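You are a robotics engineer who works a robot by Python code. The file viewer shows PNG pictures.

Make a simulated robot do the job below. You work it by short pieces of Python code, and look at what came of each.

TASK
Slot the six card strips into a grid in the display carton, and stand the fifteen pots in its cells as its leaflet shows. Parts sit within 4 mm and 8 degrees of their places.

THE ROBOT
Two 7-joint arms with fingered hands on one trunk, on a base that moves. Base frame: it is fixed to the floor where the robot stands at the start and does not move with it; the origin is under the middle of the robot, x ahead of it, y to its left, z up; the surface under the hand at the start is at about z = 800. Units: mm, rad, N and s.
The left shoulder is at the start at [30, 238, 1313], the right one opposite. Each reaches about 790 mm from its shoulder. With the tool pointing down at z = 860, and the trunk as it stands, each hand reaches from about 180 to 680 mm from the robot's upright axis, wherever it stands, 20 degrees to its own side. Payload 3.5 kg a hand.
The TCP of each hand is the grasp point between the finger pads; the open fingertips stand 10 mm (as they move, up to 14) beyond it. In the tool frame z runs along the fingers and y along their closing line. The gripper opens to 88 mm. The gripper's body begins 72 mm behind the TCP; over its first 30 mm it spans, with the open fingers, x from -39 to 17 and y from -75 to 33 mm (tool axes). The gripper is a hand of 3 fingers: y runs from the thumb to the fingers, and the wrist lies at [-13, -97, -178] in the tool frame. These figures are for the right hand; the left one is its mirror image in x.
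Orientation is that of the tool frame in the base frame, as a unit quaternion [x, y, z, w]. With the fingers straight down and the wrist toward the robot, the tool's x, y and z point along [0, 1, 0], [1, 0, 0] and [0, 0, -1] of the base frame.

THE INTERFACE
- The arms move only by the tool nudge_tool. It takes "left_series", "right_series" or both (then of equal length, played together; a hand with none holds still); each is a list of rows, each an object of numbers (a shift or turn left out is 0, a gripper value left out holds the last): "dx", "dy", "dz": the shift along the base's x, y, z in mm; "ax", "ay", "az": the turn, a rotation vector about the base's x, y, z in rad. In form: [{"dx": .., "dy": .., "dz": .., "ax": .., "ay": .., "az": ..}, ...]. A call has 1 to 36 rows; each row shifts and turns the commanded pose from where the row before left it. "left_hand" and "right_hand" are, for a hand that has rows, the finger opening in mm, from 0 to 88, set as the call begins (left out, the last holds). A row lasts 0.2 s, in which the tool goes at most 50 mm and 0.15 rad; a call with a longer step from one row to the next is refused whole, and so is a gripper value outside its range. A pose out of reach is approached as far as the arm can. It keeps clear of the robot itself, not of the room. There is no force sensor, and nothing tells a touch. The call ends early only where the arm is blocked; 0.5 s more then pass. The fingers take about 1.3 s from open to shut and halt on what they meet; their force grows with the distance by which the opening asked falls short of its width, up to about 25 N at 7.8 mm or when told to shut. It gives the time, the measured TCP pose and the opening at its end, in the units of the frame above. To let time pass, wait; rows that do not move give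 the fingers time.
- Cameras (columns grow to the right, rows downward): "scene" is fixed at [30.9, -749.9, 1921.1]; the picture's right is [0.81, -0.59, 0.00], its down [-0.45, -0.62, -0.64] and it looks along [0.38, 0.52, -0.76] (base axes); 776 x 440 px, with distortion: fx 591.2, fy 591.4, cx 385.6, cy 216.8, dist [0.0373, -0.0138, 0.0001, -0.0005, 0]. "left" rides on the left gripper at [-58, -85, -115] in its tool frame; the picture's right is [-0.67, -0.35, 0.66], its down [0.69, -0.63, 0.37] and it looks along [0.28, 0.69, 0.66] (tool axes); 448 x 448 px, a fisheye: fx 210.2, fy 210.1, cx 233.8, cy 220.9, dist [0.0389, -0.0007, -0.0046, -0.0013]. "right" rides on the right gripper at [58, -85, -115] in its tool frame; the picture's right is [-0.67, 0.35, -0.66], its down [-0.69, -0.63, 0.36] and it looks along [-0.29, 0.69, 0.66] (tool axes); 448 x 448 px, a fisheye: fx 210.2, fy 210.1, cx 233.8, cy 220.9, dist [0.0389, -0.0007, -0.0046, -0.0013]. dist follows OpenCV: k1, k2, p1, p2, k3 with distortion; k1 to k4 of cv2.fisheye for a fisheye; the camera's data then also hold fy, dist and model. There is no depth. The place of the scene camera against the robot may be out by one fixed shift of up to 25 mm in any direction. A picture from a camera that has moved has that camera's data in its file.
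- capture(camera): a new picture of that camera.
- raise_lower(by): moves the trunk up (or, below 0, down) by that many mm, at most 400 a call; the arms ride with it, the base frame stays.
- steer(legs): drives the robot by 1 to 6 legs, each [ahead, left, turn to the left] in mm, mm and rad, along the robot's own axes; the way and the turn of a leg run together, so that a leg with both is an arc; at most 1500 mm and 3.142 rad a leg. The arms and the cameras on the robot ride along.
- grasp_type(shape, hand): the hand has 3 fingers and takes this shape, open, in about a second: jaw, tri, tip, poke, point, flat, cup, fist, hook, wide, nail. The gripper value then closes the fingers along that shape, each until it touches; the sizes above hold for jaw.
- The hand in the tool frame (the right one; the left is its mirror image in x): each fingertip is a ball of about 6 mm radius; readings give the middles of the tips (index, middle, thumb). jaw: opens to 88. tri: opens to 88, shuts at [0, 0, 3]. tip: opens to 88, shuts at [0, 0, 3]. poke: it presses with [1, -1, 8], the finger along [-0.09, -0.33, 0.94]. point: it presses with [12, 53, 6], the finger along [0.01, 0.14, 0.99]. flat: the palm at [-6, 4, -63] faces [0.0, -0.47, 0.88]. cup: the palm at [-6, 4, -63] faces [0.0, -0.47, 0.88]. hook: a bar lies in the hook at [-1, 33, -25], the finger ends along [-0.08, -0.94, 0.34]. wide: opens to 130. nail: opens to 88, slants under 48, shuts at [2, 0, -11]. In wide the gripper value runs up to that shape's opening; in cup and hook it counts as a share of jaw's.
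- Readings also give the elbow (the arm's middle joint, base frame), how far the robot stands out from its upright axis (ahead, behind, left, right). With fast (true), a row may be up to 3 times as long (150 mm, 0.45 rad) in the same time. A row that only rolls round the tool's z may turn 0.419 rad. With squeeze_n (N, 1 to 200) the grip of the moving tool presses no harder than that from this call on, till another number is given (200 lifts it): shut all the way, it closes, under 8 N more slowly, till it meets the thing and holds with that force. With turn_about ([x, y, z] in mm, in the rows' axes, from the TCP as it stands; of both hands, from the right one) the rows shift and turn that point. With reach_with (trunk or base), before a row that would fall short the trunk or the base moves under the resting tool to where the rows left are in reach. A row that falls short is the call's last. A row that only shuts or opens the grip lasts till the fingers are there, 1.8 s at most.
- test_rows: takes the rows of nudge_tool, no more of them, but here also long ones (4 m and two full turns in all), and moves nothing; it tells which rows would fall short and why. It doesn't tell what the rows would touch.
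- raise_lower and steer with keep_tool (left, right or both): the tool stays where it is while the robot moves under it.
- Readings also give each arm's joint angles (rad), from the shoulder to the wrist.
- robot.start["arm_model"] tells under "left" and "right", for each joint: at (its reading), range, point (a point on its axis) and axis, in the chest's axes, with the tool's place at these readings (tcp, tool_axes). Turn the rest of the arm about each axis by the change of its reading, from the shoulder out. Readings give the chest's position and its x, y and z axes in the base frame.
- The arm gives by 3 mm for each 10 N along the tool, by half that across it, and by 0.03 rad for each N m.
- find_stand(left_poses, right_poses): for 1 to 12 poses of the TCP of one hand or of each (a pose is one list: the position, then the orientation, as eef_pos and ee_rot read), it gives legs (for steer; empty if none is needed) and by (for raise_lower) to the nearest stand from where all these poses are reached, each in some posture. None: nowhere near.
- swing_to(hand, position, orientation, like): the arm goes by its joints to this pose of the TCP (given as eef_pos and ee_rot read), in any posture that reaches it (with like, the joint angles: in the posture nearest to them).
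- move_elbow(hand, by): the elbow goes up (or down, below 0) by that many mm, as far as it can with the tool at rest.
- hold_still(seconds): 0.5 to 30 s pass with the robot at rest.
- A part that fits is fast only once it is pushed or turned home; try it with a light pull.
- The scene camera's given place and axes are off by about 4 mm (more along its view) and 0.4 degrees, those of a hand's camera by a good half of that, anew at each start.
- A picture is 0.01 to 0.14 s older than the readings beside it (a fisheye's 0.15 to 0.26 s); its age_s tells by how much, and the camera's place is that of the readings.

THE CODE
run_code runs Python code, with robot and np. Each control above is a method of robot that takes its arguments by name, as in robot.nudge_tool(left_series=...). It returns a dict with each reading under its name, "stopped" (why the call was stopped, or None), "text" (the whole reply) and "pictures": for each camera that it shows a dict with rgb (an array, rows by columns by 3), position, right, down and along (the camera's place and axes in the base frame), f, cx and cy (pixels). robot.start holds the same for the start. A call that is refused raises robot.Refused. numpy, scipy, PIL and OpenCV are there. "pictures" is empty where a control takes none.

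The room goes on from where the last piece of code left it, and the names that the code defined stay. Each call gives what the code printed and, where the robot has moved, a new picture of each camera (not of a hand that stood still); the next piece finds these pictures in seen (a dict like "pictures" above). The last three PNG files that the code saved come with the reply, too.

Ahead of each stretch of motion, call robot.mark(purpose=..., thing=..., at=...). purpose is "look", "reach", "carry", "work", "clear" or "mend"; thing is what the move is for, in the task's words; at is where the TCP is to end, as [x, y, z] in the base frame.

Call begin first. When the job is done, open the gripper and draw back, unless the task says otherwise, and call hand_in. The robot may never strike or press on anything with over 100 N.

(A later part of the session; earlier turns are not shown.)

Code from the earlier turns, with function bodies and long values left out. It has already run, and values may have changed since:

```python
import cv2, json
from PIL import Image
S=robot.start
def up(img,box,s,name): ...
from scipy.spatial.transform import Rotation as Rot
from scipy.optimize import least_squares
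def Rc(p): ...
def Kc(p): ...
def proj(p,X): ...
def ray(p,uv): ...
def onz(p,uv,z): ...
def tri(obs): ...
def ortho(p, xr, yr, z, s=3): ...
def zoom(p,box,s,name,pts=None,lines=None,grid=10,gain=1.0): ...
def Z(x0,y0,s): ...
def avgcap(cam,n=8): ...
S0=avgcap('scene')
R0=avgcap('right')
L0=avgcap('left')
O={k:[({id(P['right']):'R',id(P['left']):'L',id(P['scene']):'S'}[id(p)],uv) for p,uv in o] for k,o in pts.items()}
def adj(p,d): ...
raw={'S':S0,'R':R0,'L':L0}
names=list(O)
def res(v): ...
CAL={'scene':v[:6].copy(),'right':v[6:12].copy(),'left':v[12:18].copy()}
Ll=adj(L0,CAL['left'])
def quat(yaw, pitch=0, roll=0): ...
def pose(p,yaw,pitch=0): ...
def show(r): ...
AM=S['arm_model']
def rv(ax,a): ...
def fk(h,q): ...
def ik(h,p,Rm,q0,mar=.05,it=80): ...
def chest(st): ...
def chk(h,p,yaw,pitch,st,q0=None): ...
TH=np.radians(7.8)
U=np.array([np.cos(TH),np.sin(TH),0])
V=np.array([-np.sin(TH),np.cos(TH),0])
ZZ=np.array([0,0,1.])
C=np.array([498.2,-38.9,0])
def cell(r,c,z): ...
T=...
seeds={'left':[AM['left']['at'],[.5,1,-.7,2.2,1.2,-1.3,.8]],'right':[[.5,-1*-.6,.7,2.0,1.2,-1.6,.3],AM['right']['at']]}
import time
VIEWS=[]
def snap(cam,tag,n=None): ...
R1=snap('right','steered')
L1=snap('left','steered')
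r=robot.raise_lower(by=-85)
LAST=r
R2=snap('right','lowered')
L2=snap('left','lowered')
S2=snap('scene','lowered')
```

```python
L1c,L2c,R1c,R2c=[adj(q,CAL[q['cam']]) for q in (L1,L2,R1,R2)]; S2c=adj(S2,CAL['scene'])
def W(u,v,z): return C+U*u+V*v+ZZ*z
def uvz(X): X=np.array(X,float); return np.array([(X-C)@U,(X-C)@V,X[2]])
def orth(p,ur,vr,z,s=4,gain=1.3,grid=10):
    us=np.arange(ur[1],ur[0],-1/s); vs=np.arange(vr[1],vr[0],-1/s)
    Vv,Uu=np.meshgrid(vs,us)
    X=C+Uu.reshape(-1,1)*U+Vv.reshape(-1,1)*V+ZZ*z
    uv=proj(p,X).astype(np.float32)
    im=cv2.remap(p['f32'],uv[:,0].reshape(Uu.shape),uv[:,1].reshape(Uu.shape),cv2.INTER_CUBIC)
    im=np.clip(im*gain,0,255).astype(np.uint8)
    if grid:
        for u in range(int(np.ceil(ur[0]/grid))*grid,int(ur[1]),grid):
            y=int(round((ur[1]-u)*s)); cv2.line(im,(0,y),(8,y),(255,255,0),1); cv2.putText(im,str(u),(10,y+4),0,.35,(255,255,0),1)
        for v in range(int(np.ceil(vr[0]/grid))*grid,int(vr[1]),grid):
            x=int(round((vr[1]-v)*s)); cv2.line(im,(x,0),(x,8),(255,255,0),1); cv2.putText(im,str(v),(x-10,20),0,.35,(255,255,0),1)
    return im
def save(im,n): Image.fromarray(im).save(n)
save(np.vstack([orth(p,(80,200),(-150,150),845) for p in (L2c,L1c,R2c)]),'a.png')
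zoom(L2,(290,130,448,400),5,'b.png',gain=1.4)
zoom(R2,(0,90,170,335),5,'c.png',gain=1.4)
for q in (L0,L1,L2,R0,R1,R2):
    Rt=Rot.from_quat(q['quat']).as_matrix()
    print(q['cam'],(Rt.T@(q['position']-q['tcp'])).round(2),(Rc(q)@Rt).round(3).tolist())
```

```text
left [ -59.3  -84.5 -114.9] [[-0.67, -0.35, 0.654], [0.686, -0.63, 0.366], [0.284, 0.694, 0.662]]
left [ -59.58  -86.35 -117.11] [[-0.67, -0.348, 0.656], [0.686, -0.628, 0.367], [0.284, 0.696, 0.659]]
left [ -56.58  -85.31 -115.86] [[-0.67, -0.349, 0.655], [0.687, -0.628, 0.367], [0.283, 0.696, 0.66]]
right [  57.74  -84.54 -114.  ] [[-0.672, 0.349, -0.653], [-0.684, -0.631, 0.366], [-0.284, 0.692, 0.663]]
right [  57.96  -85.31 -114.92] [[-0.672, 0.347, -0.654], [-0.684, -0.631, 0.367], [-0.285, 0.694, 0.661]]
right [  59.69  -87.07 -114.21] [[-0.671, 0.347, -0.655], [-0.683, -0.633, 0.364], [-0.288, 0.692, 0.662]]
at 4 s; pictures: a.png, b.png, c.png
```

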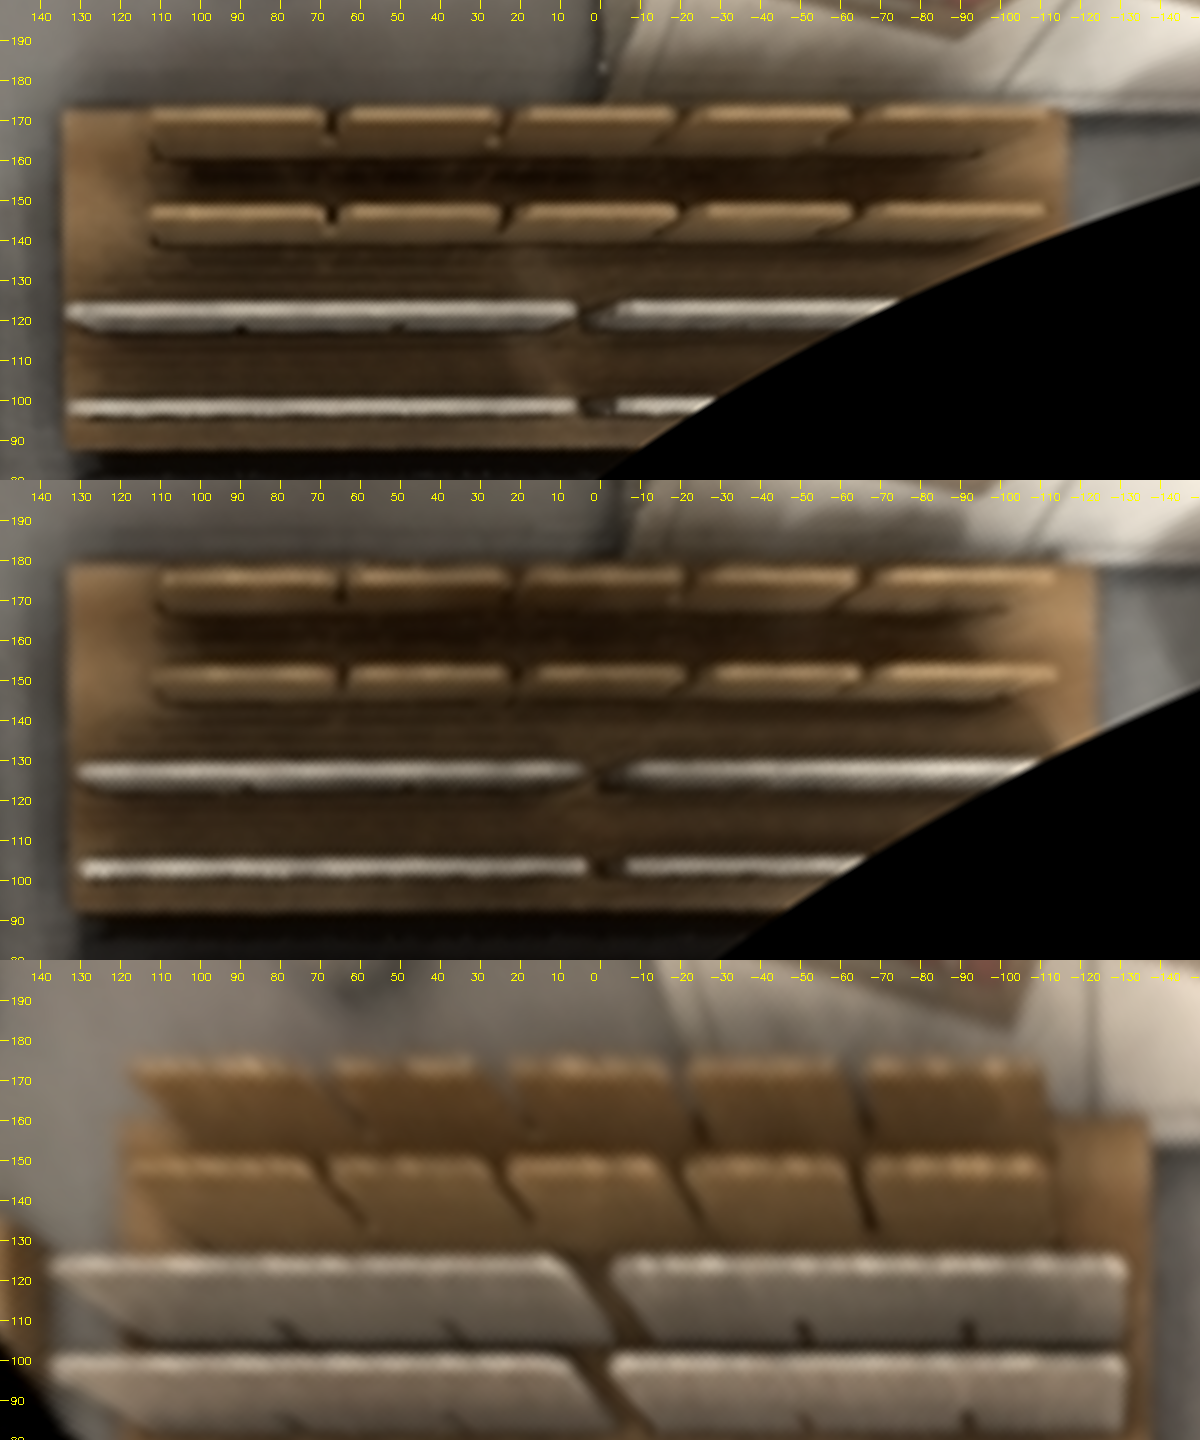

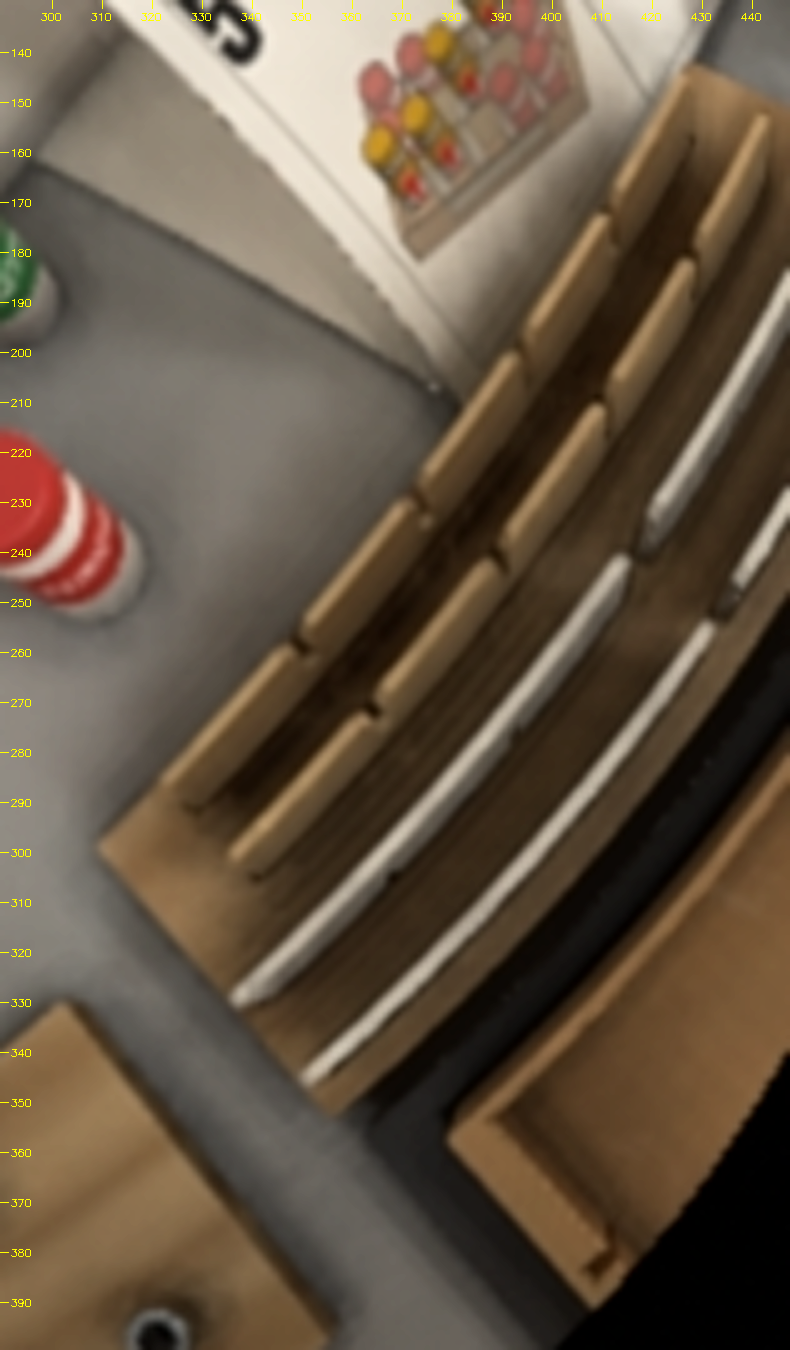

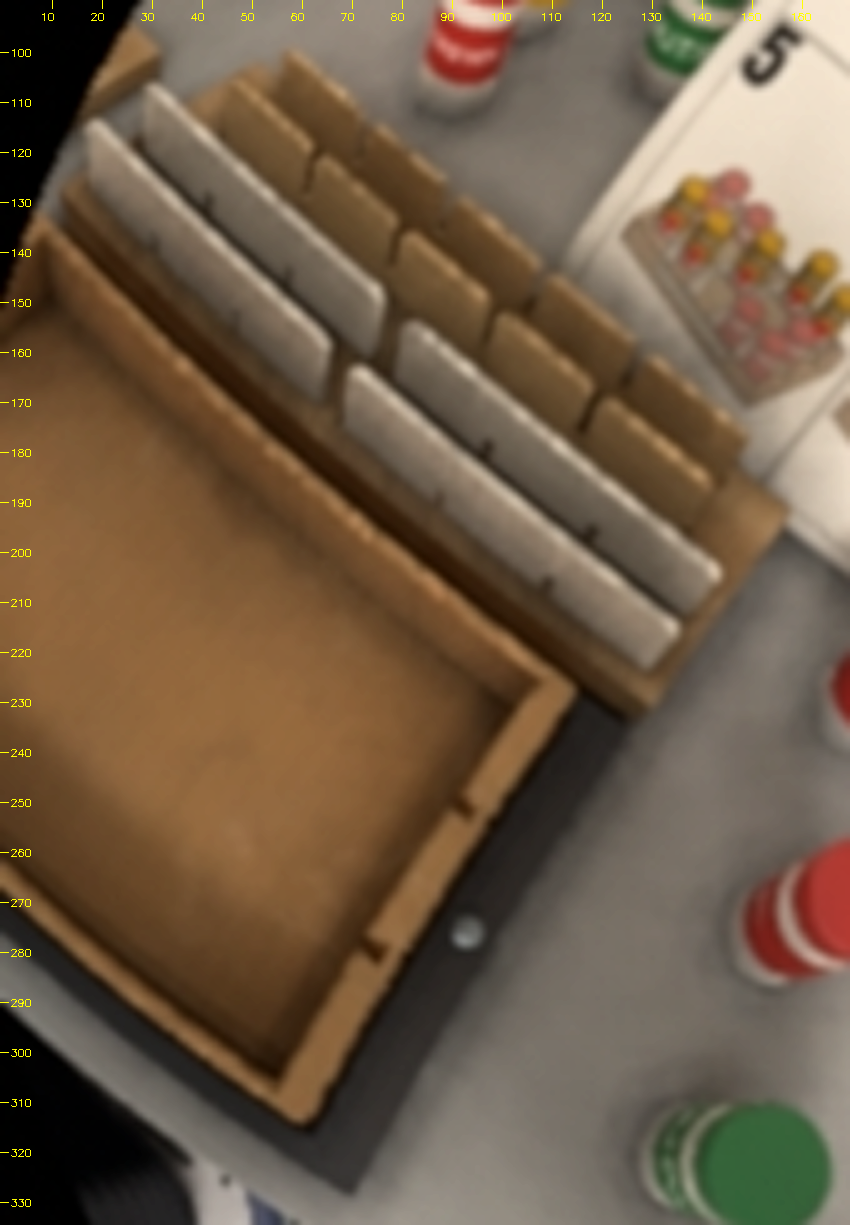

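```python
from scipy.ndimage import map_coordinates, gaussian_filter1d, gaussian_filter
def rays_c(p,uv):
    uv=np.atleast_2d(uv)
    if p['model']=='fisheye':
        x=(uv[:,0]-p['cx'])/p['f']; y=(uv[:,1]-p['cy'])/p['fy']; td=np.hypot(x,y)+1e-12; k=p['dist']; th=td.copy()
        for i in range(20): th=td/(1+k[0]*th**2+k[1]*th**4+k[2]*th**6+k[3]*th**8)
        return np.c_[np.sin(th)*x/td,np.sin(th)*y/td,np.cos(th)]
    q=cv2.undistortPoints(uv.reshape(-1,1,2).astype(float),Kc(p),np.array(p['dist'])).reshape(-1,2)
    c=np.c_[q,np.ones(len(q))]; return c/np.linalg.norm(c,axis=1)[:,None]
def gray(p):
    if 'g' not in p: p['g']=p['f32']@np.array([.45,.4,.15],np.float32)
    return p['g']
def valid(p,uv):
    h,w=p['rgb'].shape[:2]
    ok=(uv[:,0]>4)&(uv[:,0]<w-5)&(uv[:,1]>4)&(uv[:,1]<h-5)
    if p['model']=='fisheye':
        ok&=np.hypot(uv[:,0]-p['cx'],uv[:,1]-p['cy'])<242
    if p.get('mask') is not None:
        ii=np.clip(np.round(uv).astype(int),0,[w-1,h-1]); ok&=~p['mask'][ii[:,1],ii[:,0]]
    return ok
def measure(p,A,B,kind,side=None,rng=3,step=4,thr=2.5,img=None):
    # kind: step (bright towards side), ridge, valley, any
    g=gray(p) if img is None else img
    L=np.linalg.norm(np.diff(proj(p,np.linspace(A,B,9)),axis=0),axis=1).sum()
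    n=max(1,int(L/step)); ts=(np.arange(n)+.5)/n; X=A+np.outer(ts,B-A)
    uv=proj(p,X); t=proj(p,X+(B-A)/np.linalg.norm(B-A)*.1)-uv; t/=np.linalg.norm(t,axis=1)[:,None]
    nn=np.c_[-t[:,1],t[:,0]]
    if side is not None:
        sg=np.sign(((proj(p,X+np.array(side)*.1)-uv)*nn).sum(1)); nn=nn*sg[:,None]
    ok=valid(p,uv)&(((X-p['position'])@Rc(p)[2])>0); uv,t,nn=uv[ok],t[ok],nn[ok]
    if not len(uv): return np.zeros((0,2))
    s=np.arange(-rng-3,rng+3.01,.2); a=np.linspace(-.5,.5,5)*min(step,L)
    Q=uv[:,None,None,:]+s[None,:,None,None]*nn[:,None,None,:]+a[None,None,:,None]*t[:,None,None,:]
    pr=map_coordinates(g,[Q[...,1],Q[...,0]],order=3,mode='nearest').mean(2)
    if kind in('step','any'):
        d=gaussian_filter1d(pr,2.5,axis=1,order=1)/.2
        if kind=='any': d=np.abs(d)
    else: d=gaussian_filter1d(pr,5,axis=1,order=2)/.04*(-1 if kind=='ridge' else 1)
    out=[]
    for i in range(len(uv)):
        e=d[i]; pk=[j for j in range(15,len(s)-15) if e[j]>e[j-1] and e[j]>=e[j+1] and e[j]>thr]
        if not pk: continue
        j=max(pk,key=lambda j:e[j]*np.exp(-.5*(s[j]/(rng*.8))**2))
        o=s[j]+.2*.5*(e[j-1]-e[j+1])/(e[j-1]-2*e[j]+e[j+1]); out.append(uv[i]+o*nn[i])
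    return np.array(out).reshape(-1,2)
M=dict(x=498.2,y=-38.9,th=7.8,zt=839.,a=117.3,b=69.3,ai=108.,bi=65.5,g=22.,zp=806.,pa=137.,pb=72.,
       zs=845.,u1=98.,u2=122.5,u3=147.,u4=171.5,vl=.5,pit=44.,zr=815.,ru0=86.,ru1=180.,rv=140.)
def frame(m):
    t=np.radians(m['th']); u=np.array([np.cos(t),np.sin(t),0]); v=np.array([-np.sin(t),np.cos(t),0]); c=np.array([m['x'],m['y'],0])
    return (lambda a,b,z:c+u*a+v*b+ZZ*z),u,v
def edges(m,have=('l3','l4','s1L','s1R','s2L','s2R')):
    w,u,v=frame(m); E={}; zt=m['zt']
    for s in(1,-1):
        E['oe%d'%s]=(w(-64,s*m['a'],zt),w(64,s*m['a'],zt),'step',-s*v)
        for k,(a,b) in enumerate(((-62,-27),(-17,17),(27,62))): E['ie%d%d'%(s,k)]=(w(a,s*m['ai'],zt),w(b,s*m['ai'],zt),'step',s*v)
        E['ol%d'%s]=(w(s*m['b'],-112,zt),w(s*m['b'],112,zt),'step',-s*u)
        E['il%d'%s]=(w(s*m['bi'],-103,zt),w(s*m['bi'],103,zt),'step',s*u)
        for k in(1,-1): E['g%d%d'%(s,k)]=(w(k*m['g'],s*109.5,zt),w(k*m['g'],s*112.5,zt),'valley',None)
        E['pe%d'%s]=(w(-66,s*m['pa'],m['zp']),w(66,s*m['pa'],m['zp']),'step',s*v)
        E['re%d'%s]=(w(m['ru0']+4,s*m['rv'],m['zr']),w(m['ru1']-4,s*m['rv'],m['zr']),'any',None)
    for k in(1,2):
        for n,s in(('L',1),('R',-1)):
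            if 's%d%s'%(k,n) in have: E['s%d%s'%(k,n)]=(w(m['u%d'%k],s*12,m['zs']),w(m['u%d'%k],s*126,m['zs']),'ridge',None)
    for k in(3,4):
        if 'l%d'%k in have:
            for j in range(-2,3): E['l%d%d'%(k,j)]=(w(m['u%d'%k],j*44-15,m['zs']),w(m['u%d'%k],j*44+15,m['zs']),'ridge',None)
            for j in(-1.5,-.5,.5,1.5): E['t%d%g'%(k,j)]=(w(m['u%d'%k]-.8,m['vl']+j*m['pit'],m['zs']-.5),w(m['u%d'%k]+.8,m['vl']+j*m['pit'],m['zs']-.5),'valley',None)
    return E
ims=[]
for p in (Ll,L2c,R2c):
    E=edges(M)
    ims.append(zoom(p,(250,125,448,400) if p['cam']=='left' else (0,90,198,365),4,None,lines=[e[:2] for e in E.values()],gain=1.3))
save(np.hstack(ims[:2]),'a.png'); save(ims[2],'b.png')
save(np.vstack([orth(p,(-90,90),(-150,150),839) for p in (Ll,R2c)]),'c.png')
```

```text
at 4 s; pictures: a.png, b.png, c.png
```

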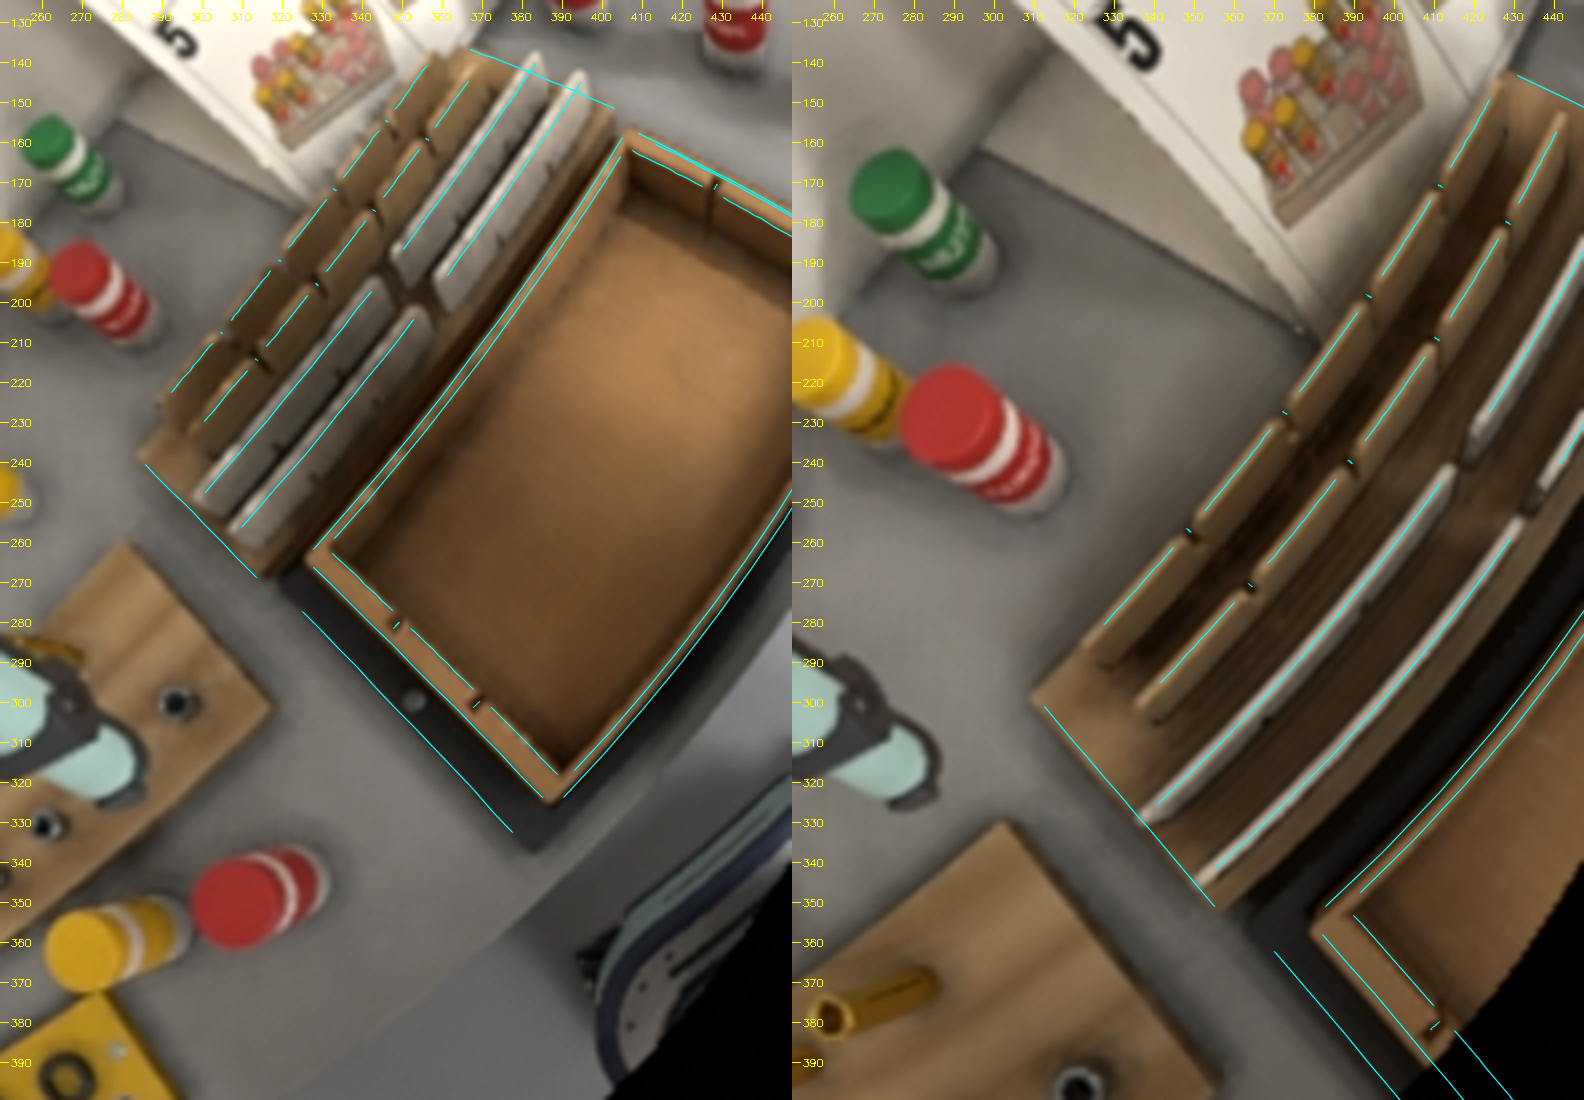

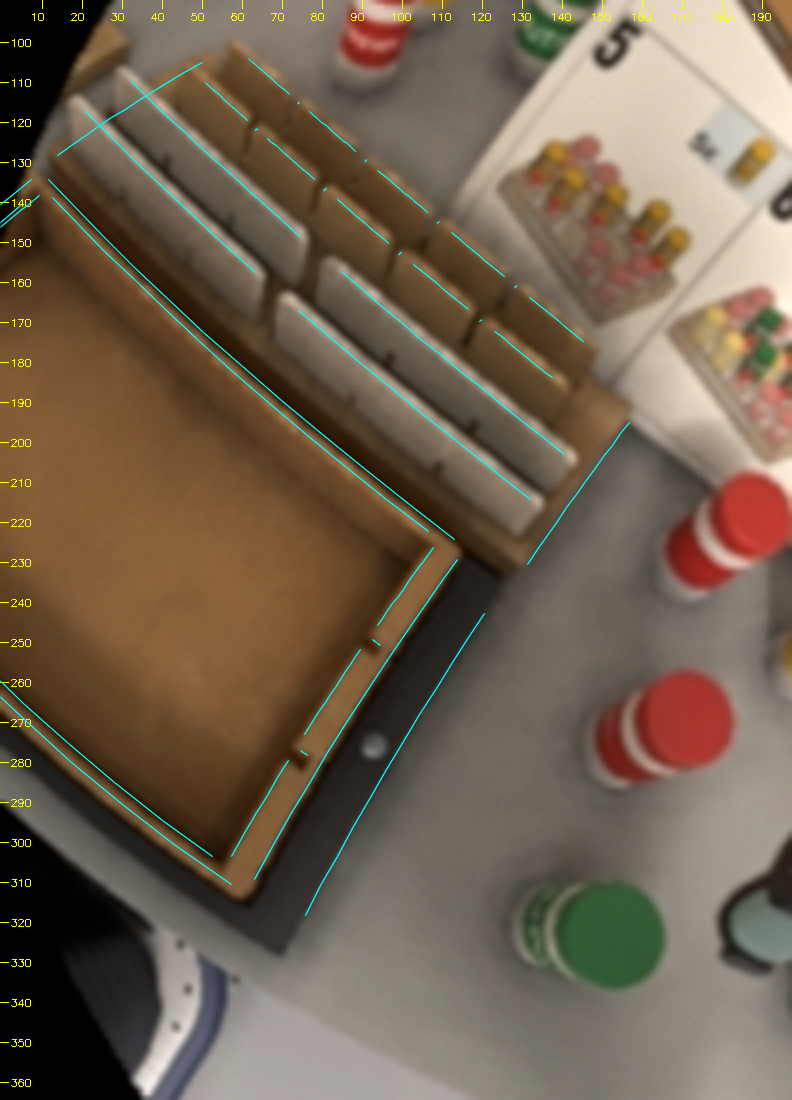

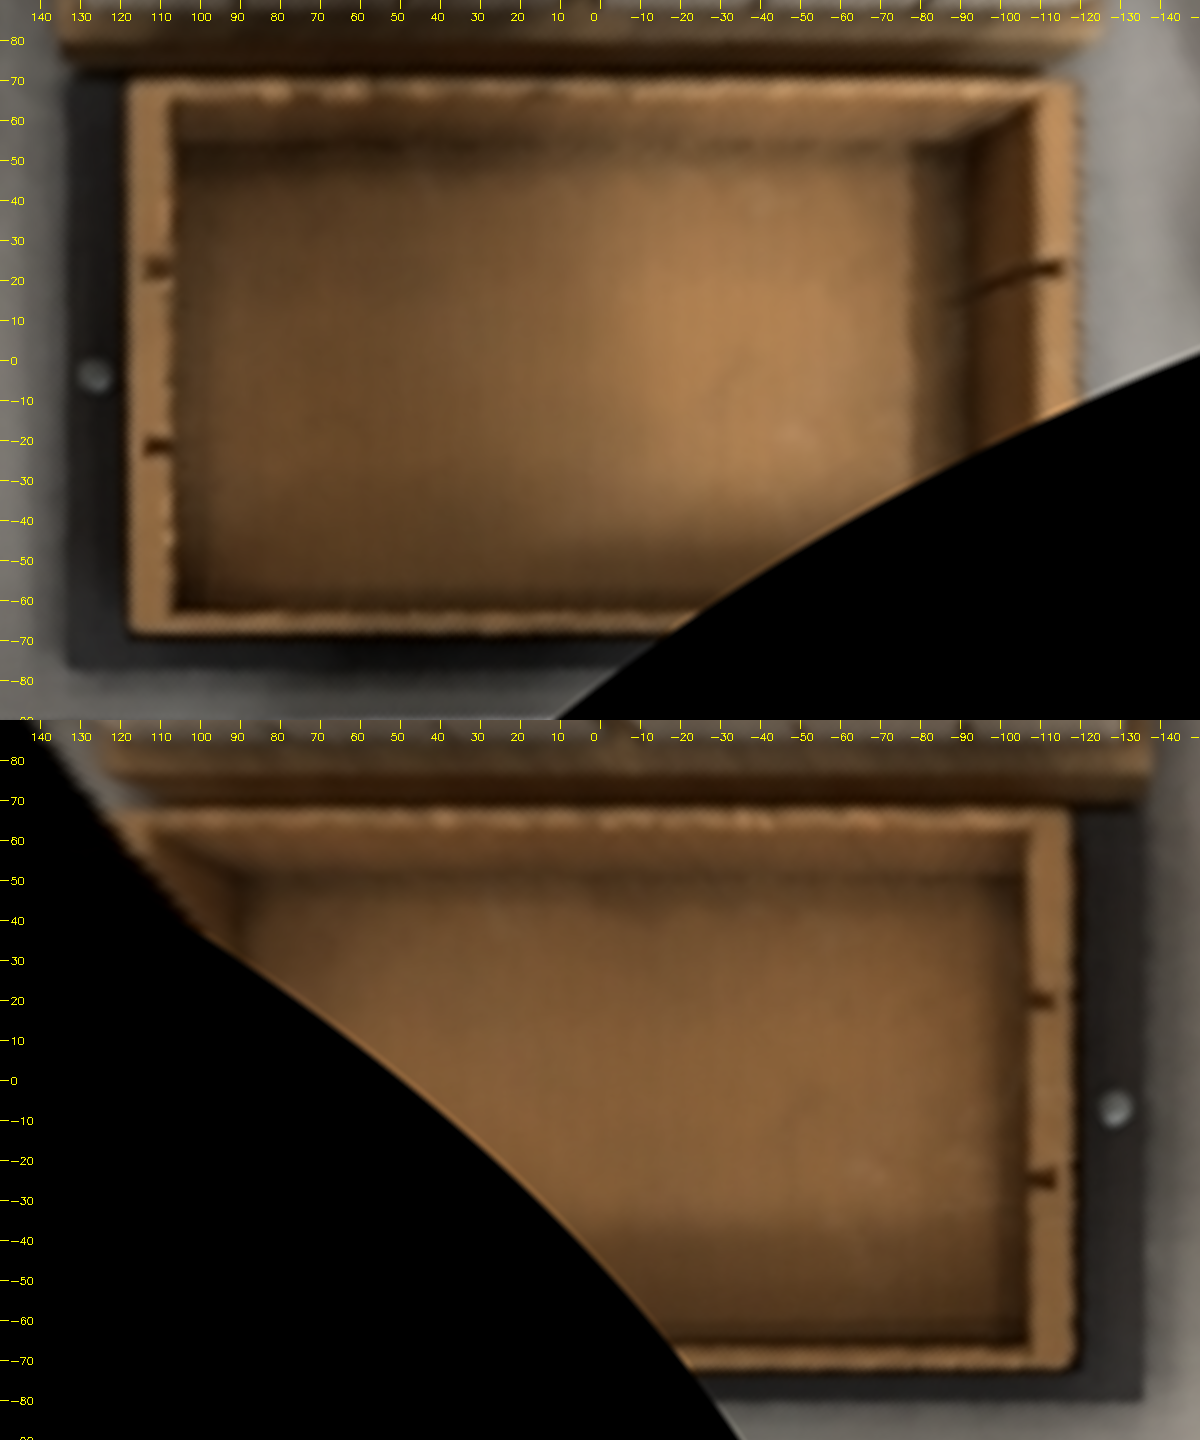

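```python
HE={'left':CAL['left'].copy(),'right':CAL['right'].copy(),'scene':CAL['scene'].copy()}
def cam(q): return adj(q,HE[q['cam']]+q.get('d',np.zeros(6)))
def occl_ok(name,p,m):
    pu=uvz(p['position'])
    if name.startswith('pe') or name.startswith('re'):
        s=int(name[2:]); return s*pu[1]>-20
    return True
def collect(q,m,have,rng=3,skip=()):
    p=cam(q); gray(q); p['g']=q['g']; out={}
    for k,e in edges(m,have).items():
        if not occl_ok(k,p,m) or any(k.startswith(s) for s in skip): continue
        uv=measure(p,*e,rng=rng,thr=1.5 if e[2] in('ridge','valley') else 3)
        if len(uv): out[k]=(uv,rays_c(q,uv))
    return out
def lineres(p,A,B,rc):
    n=np.cross(A-p['position'],B-p['position']); n=Rc(p)@n; n/=np.linalg.norm(n); return rc@n*p['f']
def edgeres(p,E,meas,sig=.35):
    r=[]; Rm=Rc(p)
    for k,(uv,rc) in meas.items():
        A,B=E[k][:2]; n=Rm@np.cross(A-p['position'],B-p['position']); n/=np.linalg.norm(n)
        w=1/sig/max(1,len(uv)/3)**.5
        r.append(rc@n*p['f']*w)
    return np.concatenate(r) if r else np.zeros(0)
ALL=('l3','l4','s1L','s1R','s2L','s2R')
def bundle(views,free,points=True,rng=3):
    global M
    for q in views: q['meas']=collect(q,M,q.get('have',ALL),rng,q.get('skip',()))
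    hv=[q for q in views if q['cam']!='scene']
    pn=[k for k in names if k not in('NR','FR','FL','NL','s2L','s2R','s3L','s4L','gR1','gR2','gL1','gL2')] if points else []
    nf=len(free)
    def unpack(x):
        m=dict(M); m.update(zip(free,x[:nf])); he={c:x[nf+6*i:nf+6*i+6] for i,c in enumerate(('scene','right','left'))}
        d=x[nf+18:nf+18+6*len(hv)].reshape(-1,6); return m,he,d
    def f(x):
        m,he,d=unpack(x); E=edges(m); r=[]; cs={}
        for q in views:
            dd=d[[id(a) for a in hv].index(id(q))] if q['cam']!='scene' else 0
            p=adj(q,he[q['cam']]+dd); cs[id(q)]=p; r.append(edgeres(p,E,q['meas']))
        c3={'S':adj(S0,he['scene']),'R':cs[id(R0)],'L':cs[id(L0)]}
        for k in pn:
            X,e=tri2([(c3[c],PR[k,c]) for c,uv in O[k]]); r.append(e/.45)
        r.append(he['scene']/np.r_[[14]*3,[.005]*3])
        for c in('right','left'): r.append(he[c]/np.r_[[1.6]*3,[.004]*3])
        for q,dd in zip(hv,d): r.append(dd/np.r_[[1.]*3,[.002]*3]/q.get('loose',1))
        return np.concatenate(r)
    x0=np.r_[[M[k] for k in free],HE['scene'],HE['right'],HE['left'],np.concatenate([q.get('d',np.zeros(6)) for q in hv])]
    sol=least_squares(f,x0,loss='soft_l1',x_scale='jac',max_nfev=15)
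    M,he,d=unpack(sol.x); HE.update(he)
    for q,dd in zip(hv,d): q['d']=dd.copy()
    sd=np.sqrt(np.diag(np.linalg.pinv(sol.jac.T@sol.jac)))
    return sol,sd
PR={(k,c):rays_c(raw[c],np.array(uv))[0] for k in O for c,uv in O[k]}
def tri2(obs):
    A=np.zeros((3,3)); b=np.zeros(3); ds=[]
    for p,rc in obs:
        d=np.array([p['right'],p['down'],p['along']]).T@rc; ds.append(d); Mx=np.eye(3)-np.outer(d,d); A+=Mx; b+=Mx@p['position']
    X=np.linalg.solve(A,b); e=[]
    for (p,rc),d in zip(obs,ds):
        w=X-p['position']; e.append(np.cross(d,w)/np.linalg.norm(w)*p['f'])
    return X,np.concatenate(e)
L1['loose']=R1['loose']=4
L1['d']=np.r_[Rc(L1)@(-4.5*U+2.5*V),0,0,0]; R1['d']=np.r_[Rc(R1)@(-4.5*U+2.5*V),0,0,0]
BV=[L0,R0,L1,R1,L2,R2]
free=['x','y','th','zt','a','b','ai','bi','g','zp','pa','zs','u1','u2','u3','u4','vl','pit','zr','rv']
t0=time.time()
for rng in(3,2):
    sol,sd=bundle(BV,free,rng=rng)
print(time.time()-t0,np.sqrt(np.mean(sol.fun**2)))
print({k:(round(M[k],2),round(s,2)) for k,s in zip(free,sd)})
for c in HE: print(c,HE[c][:3].round(1),np.degrees(HE[c][3:]).round(2))
for q in BV: print(q['cam'],q['tag'],(Rc(q).T@q['d'][:3]).round(1),np.degrees(q['d'][3:]).round(2))
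```

```text
34.63528823852539 0.5143593437138057
{'x': (np.float64(496.6), np.float64(2.03)), 'y': (np.float64(-40.12), np.float64(1.77)), 'th': (np.float64(7.93), np.float64(0.18)), 'zt': (np.float64(840.62), np.float64(2.86)), 'a': (np.float64(118.07), np.float64(0.81)), 'b': (np.float64(68.77), np.float64(0.48)), 'ai': (np.float64(107.77), np.float64(0.74)), 'bi': (np.float64(64.06), np.float64(0.45)), 'g': (np.float64(21.97), np.float64(0.27)), 'zp': (np.float64(818.07), np.float64(3.68)), 'pa': (np.float64(136.68), np.float64(0.97)), 'zs': (np.float64(848.13), np.float64(2.86)), 'u1': (np.float64(98.69), np.float64(0.69)), 'u2': (np.float64(122.73), np.float64(0.85)), 'u3': (np.float64(146.72), np.float64(1.02)), 'u4': (np.float64(170.94), np.float64(1.19)), 'vl': (np.float64(0.28), np.float64(0.2)), 'pit': (np.float64(43.55), np.float64(0.32)), 'zr': (np.float64(821.22), np.float64(3.85)), 'rv': (np.float64(138.27), np.float64(1.02))}
left [ 0.1  2.1 -1.1] [-0.05 -0.08  0.05]
right [ 1.2 -0.4  1.7] [-0.23 -0.05 -0.25]
scene [ -2.7 -10.8  29.4] [-0.37  0.04  0.12]
left start [-0.5  0.7 -0. ] [-0.09 -0.06  0.02]
right start [0.4 0.3 0.7] [-0.02 -0.04 -0.03]
left steered [-4.2  2.9  1.5] [ 0.02  0.21 -0.06]
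right steered [-5.2  1.3  2.1] [ 0.17  0.22 -0.  ]
left lowered [ 0.  -0.5 -0.1] [ 0.06  0.02 -0.  ]
right lowered [ 1.6 -1.  -1.9] [-0.03  0.01 -0.01]
at 4 s; pictures: none, as the robot has not moved
```

```python
from scipy.spatial.transform import Slerp
CMD={'left':(np.array([667.,102.5,973.]),quat(0)),'right':(np.array([546.,-231.,1013.5]),quat(0))}
def path_rows(h,wps,vmax=40.,wmax=.12,blend=25.,nmin=1,vend=None):
    p0,R0_=CMD[h]; Ps=[p0]+[np.array(w[0],float) for w in wps]; Rs=[R0_]
    for w in wps: Rs.append(w[1] if len(w)>1 and w[1] is not None else Rs[-1])
    cost=[max(np.linalg.norm(Ps[i+1]-Ps[i])/vmax,(Rs[i+1]*Rs[i].inv()).magnitude()/wmax,1e-3) for i in range(len(wps))]
    cs=np.r_[0,np.cumsum(cost)]; sl=Slerp(cs,Rot.concatenate(Rs)); Ps=np.array(Ps)
    pos=lambda s:np.array([np.interp(s,cs,Ps[:,k]) for k in range(3)])
    n=max(nmin,int(np.ceil(cs[-1]+(1.2 if cs[-1]>.6 else 0))))
    w=np.ones(n)
    if n>=3: w[0]=.5; w[-1]=.4
    ss=np.cumsum(w)/w.sum()*cs[-1]; out=[]
    for s in ss:
        b=min(blend/vmax,s,cs[-1]-s); b=max(b,0)
        out.append((np.mean([pos(s+a) for a in np.linspace(-b,b,7)],0),sl(min(s,cs[-1]))))
    return out
def to_rows(h,poses):
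    p,Rr_=CMD[h]; rows=[]
    for q,Rq in poses:
        d=q-p; a=(Rq*Rr_.inv()).as_rotvec(); rows.append(dict(zip(('dx','dy','dz','ax','ay','az'),map(float,np.r_[d,a])))); p,Rr_=q,Rq
    return rows
def status(h,r=None):
    r=r or LAST; p=np.array(r[h+'_eef_pos']); e=(Rot.from_quat(r[h+'_ee_rot'])*CMD[h][1].inv()).as_rotvec()
    print(h,'cmd',CMD[h][0].round(1),'read-cmd',(p-CMD[h][0]).round(1),'rot',np.degrees(e).round(2),'gap',r[h+'_finger_gap'],'tips',r[h+'_fingertips'],'q',r[h+'_joint angles'],'elbow',r[h+'_elbow'],'chest',r['chest position'],'t',r['clock'],'STOP' if r['stopped'] else '',r['stopped'] or '')
def play(h,poses,opening=None,test=True,quiet=False,**kw):
    global LAST
    rows=to_rows(h,poses)
    if test:
        t=robot.test_rows(**{h+'_series':rows})['text']
        if 'every row is in reach' not in t: print(t); raise RuntimeError('out of reach')
    a={h+'_series':rows}
    if opening is not None: a[h+'_hand']=float(opening)
    r=robot.nudge_tool(**a,**kw); LAST=r; CMD[h]=poses[-1]
    if not quiet or r['stopped']: status(h)
    if r['stopped']:
        print(r['text']); CMD[h]=(np.array(r[h+'_eef_pos']),Rot.from_quat(r[h+'_ee_rot'])); raise RuntimeError('stopped')
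    return r
def go(h,wps,opening=None,vmax=40.,wmax=.12,blend=25.,nmin=1,**kw): return play(h,path_rows(h,wps,vmax,wmax,blend,nmin),opening,**kw)
def mark(purpose,thing,at): robot.mark(purpose=purpose,thing=thing,at=[round(float(a),1) for a in at])
def setframe():
    global C,U,V
    w,U,V=frame(M); C=w(0,0,0)
setframe()
tgt=W(M['u4'],0,885); mark('reach','long card strip',tgt)
go('left',[(W(M['u4'],15,925),quat(M['th'])),(tgt,)],opening=12,vmax=32)
L3=snap('left','above l4'); R3=snap('right','above l4')
zoom(L3,(140,60,448,448),3,'a.png',gain=1.3,grid=20)
zoom(R3,(0,0,224,260),4,'b.png',gain=1.3,grid=20)
```

```text
left cmd [665.9 -16.6 885. ] read-cmd [0.2 0.8 1.3] rot [0.06 0.25 0.03] gap 10.0 tips [[-4.7, 12.2, 4.0], [9.1, 12.2, 4.1], [-0.1, -12.2, 3.9]] q [0.873, 0.168, -0.867, 1.48, 0.745, -1.913, 1.805] elbow [425.5, 229.4, 1023.7] chest [148.3, -0.8, 1220.1] t 6.0
at 6 s; pictures: scene, left, a.png, b.png
```

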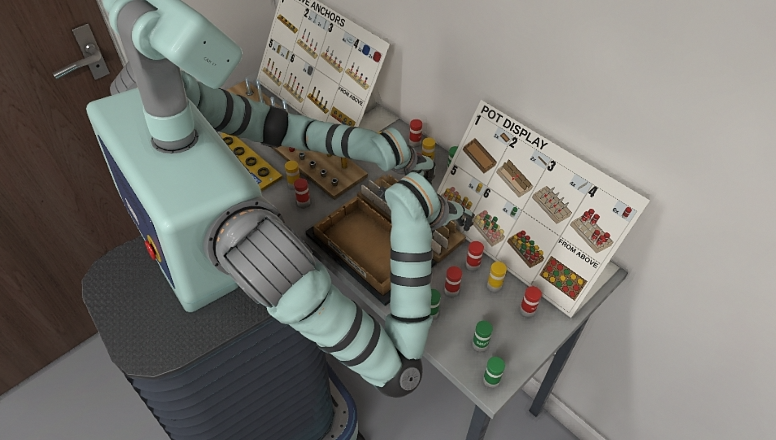

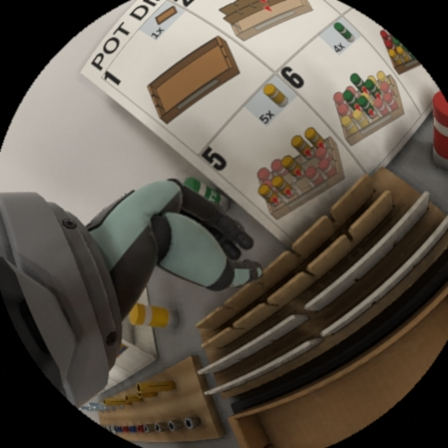

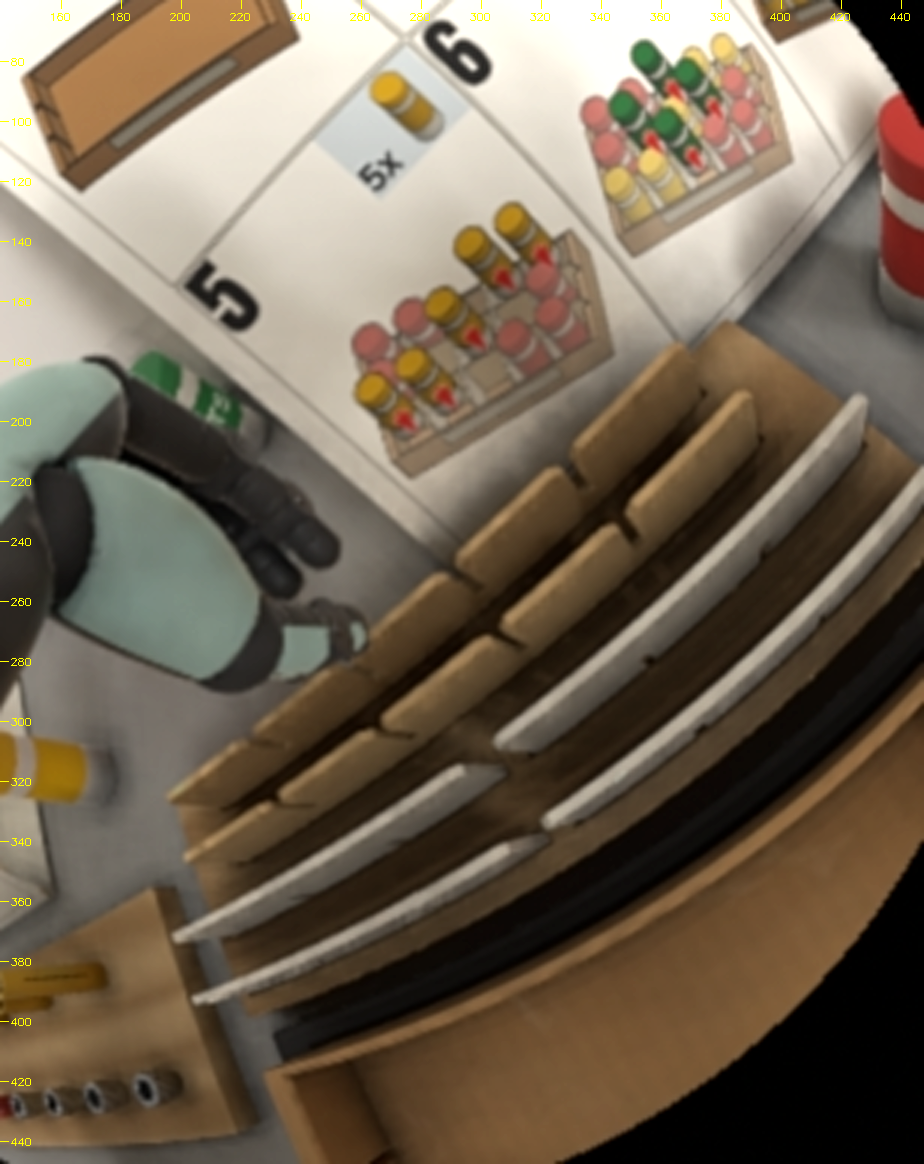

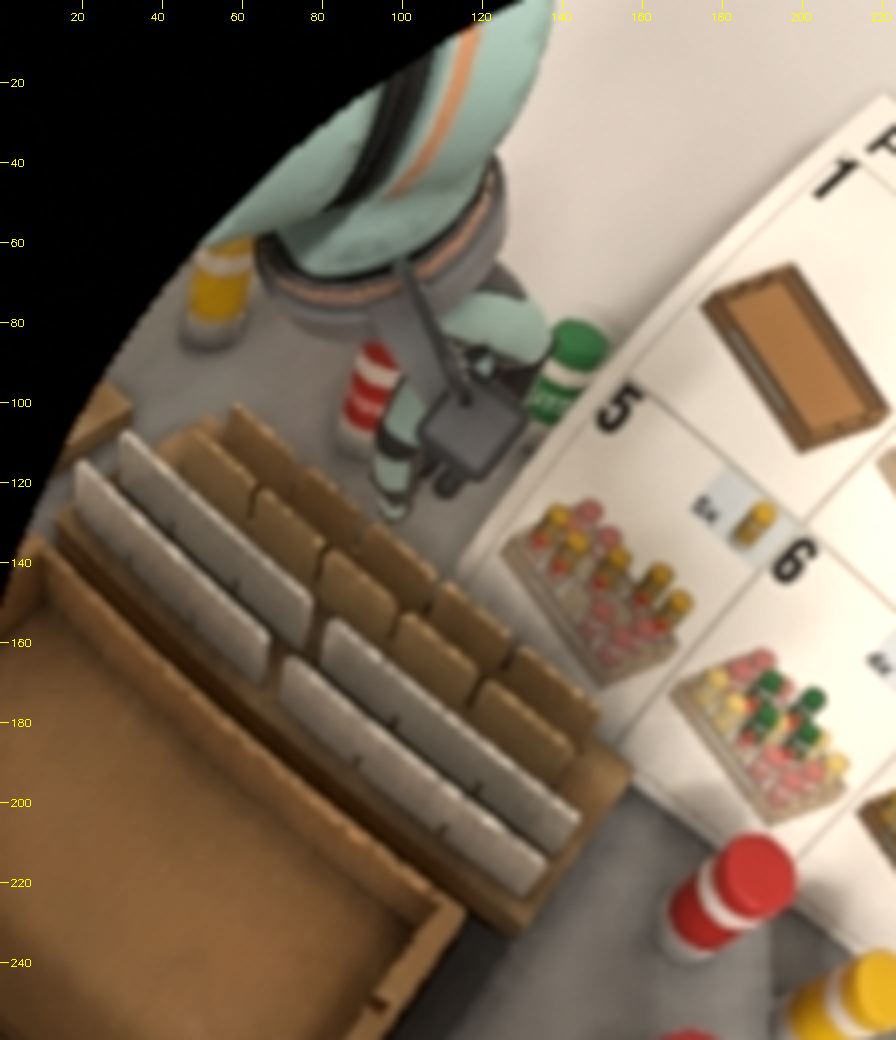

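```python
def handmask(q):
    m=np.zeros((448,448),np.uint8)
    if q['cam']=='left':
        cv2.fillPoly(m,[np.array([(0,185),(90,205),(130,180),(180,175),(235,215),(258,240),(268,272),(255,285),(215,296),(160,268),(125,320),(110,400),(60,420),(0,400)])],1)
    return m.astype(bool)
L3['mask']=handmask(L3)
BV=[L0,R0,L1,R1,L2,R2,L3,R3]
for rng in(4,2): sol,sd=bundle(BV,free,rng=rng)
def rep():
    print(np.sqrt(np.mean(sol.fun**2)))
    print(' '.join('%s=%.2f(%.2f)'%(k,M[k],s) for k,s in zip(free,sd)))
    for c in HE: print(c,HE[c][:3].round(1),np.degrees(HE[c][3:]).round(2))
    for q in BV: print(q['cam'],q['tag'],(Rc(q).T@q['d'][:3]).round(1),np.degrees(q['d'][3:]).round(2), (Rot.from_quat(q['quat']).as_matrix().T@(q['position']-q['tcp'])).round(1))
rep(); setframe()
NOM={'left':(np.array([-58.,-85,-115]),np.array([[-.67,-.349,.655],[.686,-.629,.367],[.284,.695,.661]])),'right':(np.array([58.,-85,-115]),np.array([[-.672,.348,-.654],[-.684,-.631,.366],[-.285,.693,.662]]))}
def toolcam(q):
    p=dict(q); p['position']=NOM[q['cam']][0]; p['right'],p['down'],p['along']=NOM[q['cam']][1]; return adj(p,HE[q['cam']])
def sideview(q,x=0,s=6):
    p=toolcam(q); ys=np.arange(-70,70,1/s); zs=np.arange(-80,50,1/s); Y,Zz=np.meshgrid(ys,zs)
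    uv=proj(p,np.c_[np.full(Y.size,x),Y.ravel(),Zz.ravel()]).astype(np.float32)
    im=np.clip(1.5*cv2.remap(q['f32'],uv[:,0].reshape(Y.shape),uv[:,1].reshape(Y.shape),cv2.INTER_CUBIC),0,255).astype(np.uint8)
    for a in range(-70,70,10): cv2.line(im,((a+70)*s,0),((a+70)*s,8),(255,255,0)); cv2.putText(im,str(a),((a+70)*s-10,20),0,.35,(255,255,0))
    for a in range(-80,50,10): cv2.line(im,(0,(a+80)*s),(8,(a+80)*s),(255,255,0)); cv2.putText(im,str(a),(10,(a+80)*s+4),0,.35,(255,255,0))
    return im
save(sideview(L3),'a.png')
pt=toolcam(L3); im=zoom(pt,(190,200,300,310),9,None,pts=L3['tips'],gain=1.8)
for t in L3['tips']:
    c=proj(pt,t)[0]; rr=6/np.linalg.norm(t-pt['position'])*210
    cv2.circle(im,(int((c[0]-190+.5)*9),int((c[1]-200+.5)*9)),int(rr*9),(0,255,255),1)
save(im,'b.png')
zoom(cam(L3),(180,150,448,448),4,'c.png',lines=[e[:2] for e in edges(M).values()],gain=1.3)
```

```text
0.5050247253135561
x=497.28(1.93) y=-39.85(1.77) th=8.03(0.17) zt=839.18(2.16) a=118.65(0.58) b=68.94(0.35) ai=108.26(0.53) bi=64.45(0.33) g=22.22(0.23) zp=815.08(2.97) pa=137.54(0.70) zs=845.96(2.16) u1=99.57(0.49) u2=123.70(0.61) u3=147.87(0.73) u4=172.06(0.85) vl=0.15(0.16) pit=43.72(0.23) zr=818.06(2.49) rv=139.05(0.71)
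left [ 0.2  3.4 -0.8] [ 0.04 -0.2  -0.05]
right [ 1.1 -0.7  1.2] [-0.24 -0.08 -0.32]
scene [ -2.2 -11.6  23.4] [-0.42  0.04  0.05]
left start [-0.2  0.5  0.3] [-0.17 -0.02  0.02] [ -59.3  -84.5 -114.9]
right start [ 0.7 -0.2  1. ] [-0.03 -0.01 -0.05] [  57.7  -84.5 -114. ]
left steered [-1.8  2.7  2.3] [-0.23  0.35  0.01] [ -59.6  -86.3 -117.1]
right steered [-3.2  0.8  2.4] [ 0.11  0.16 -0.06] [  58.   -85.3 -114.9]
left lowered [ 1.1 -0.6 -0.1] [ 0.01  0.01 -0.01] [ -56.6  -85.3 -115.9]
right lowered [ 2.9 -1.5 -2.5] [-0.03  0.04 -0.03] [  59.7  -87.1 -114.2]
left above l4 [-1.7  0.2 -0.6] [ 0.22 -0.05 -0.02] [ -58.5  -85.1 -115.1]
right above l4 [-0.7  0.7 -0.5] [ 0.01 -0.07  0.03] [  57.4  -83.7 -115.5]
at 6 s; pictures: a.png, b.png, c.png
```

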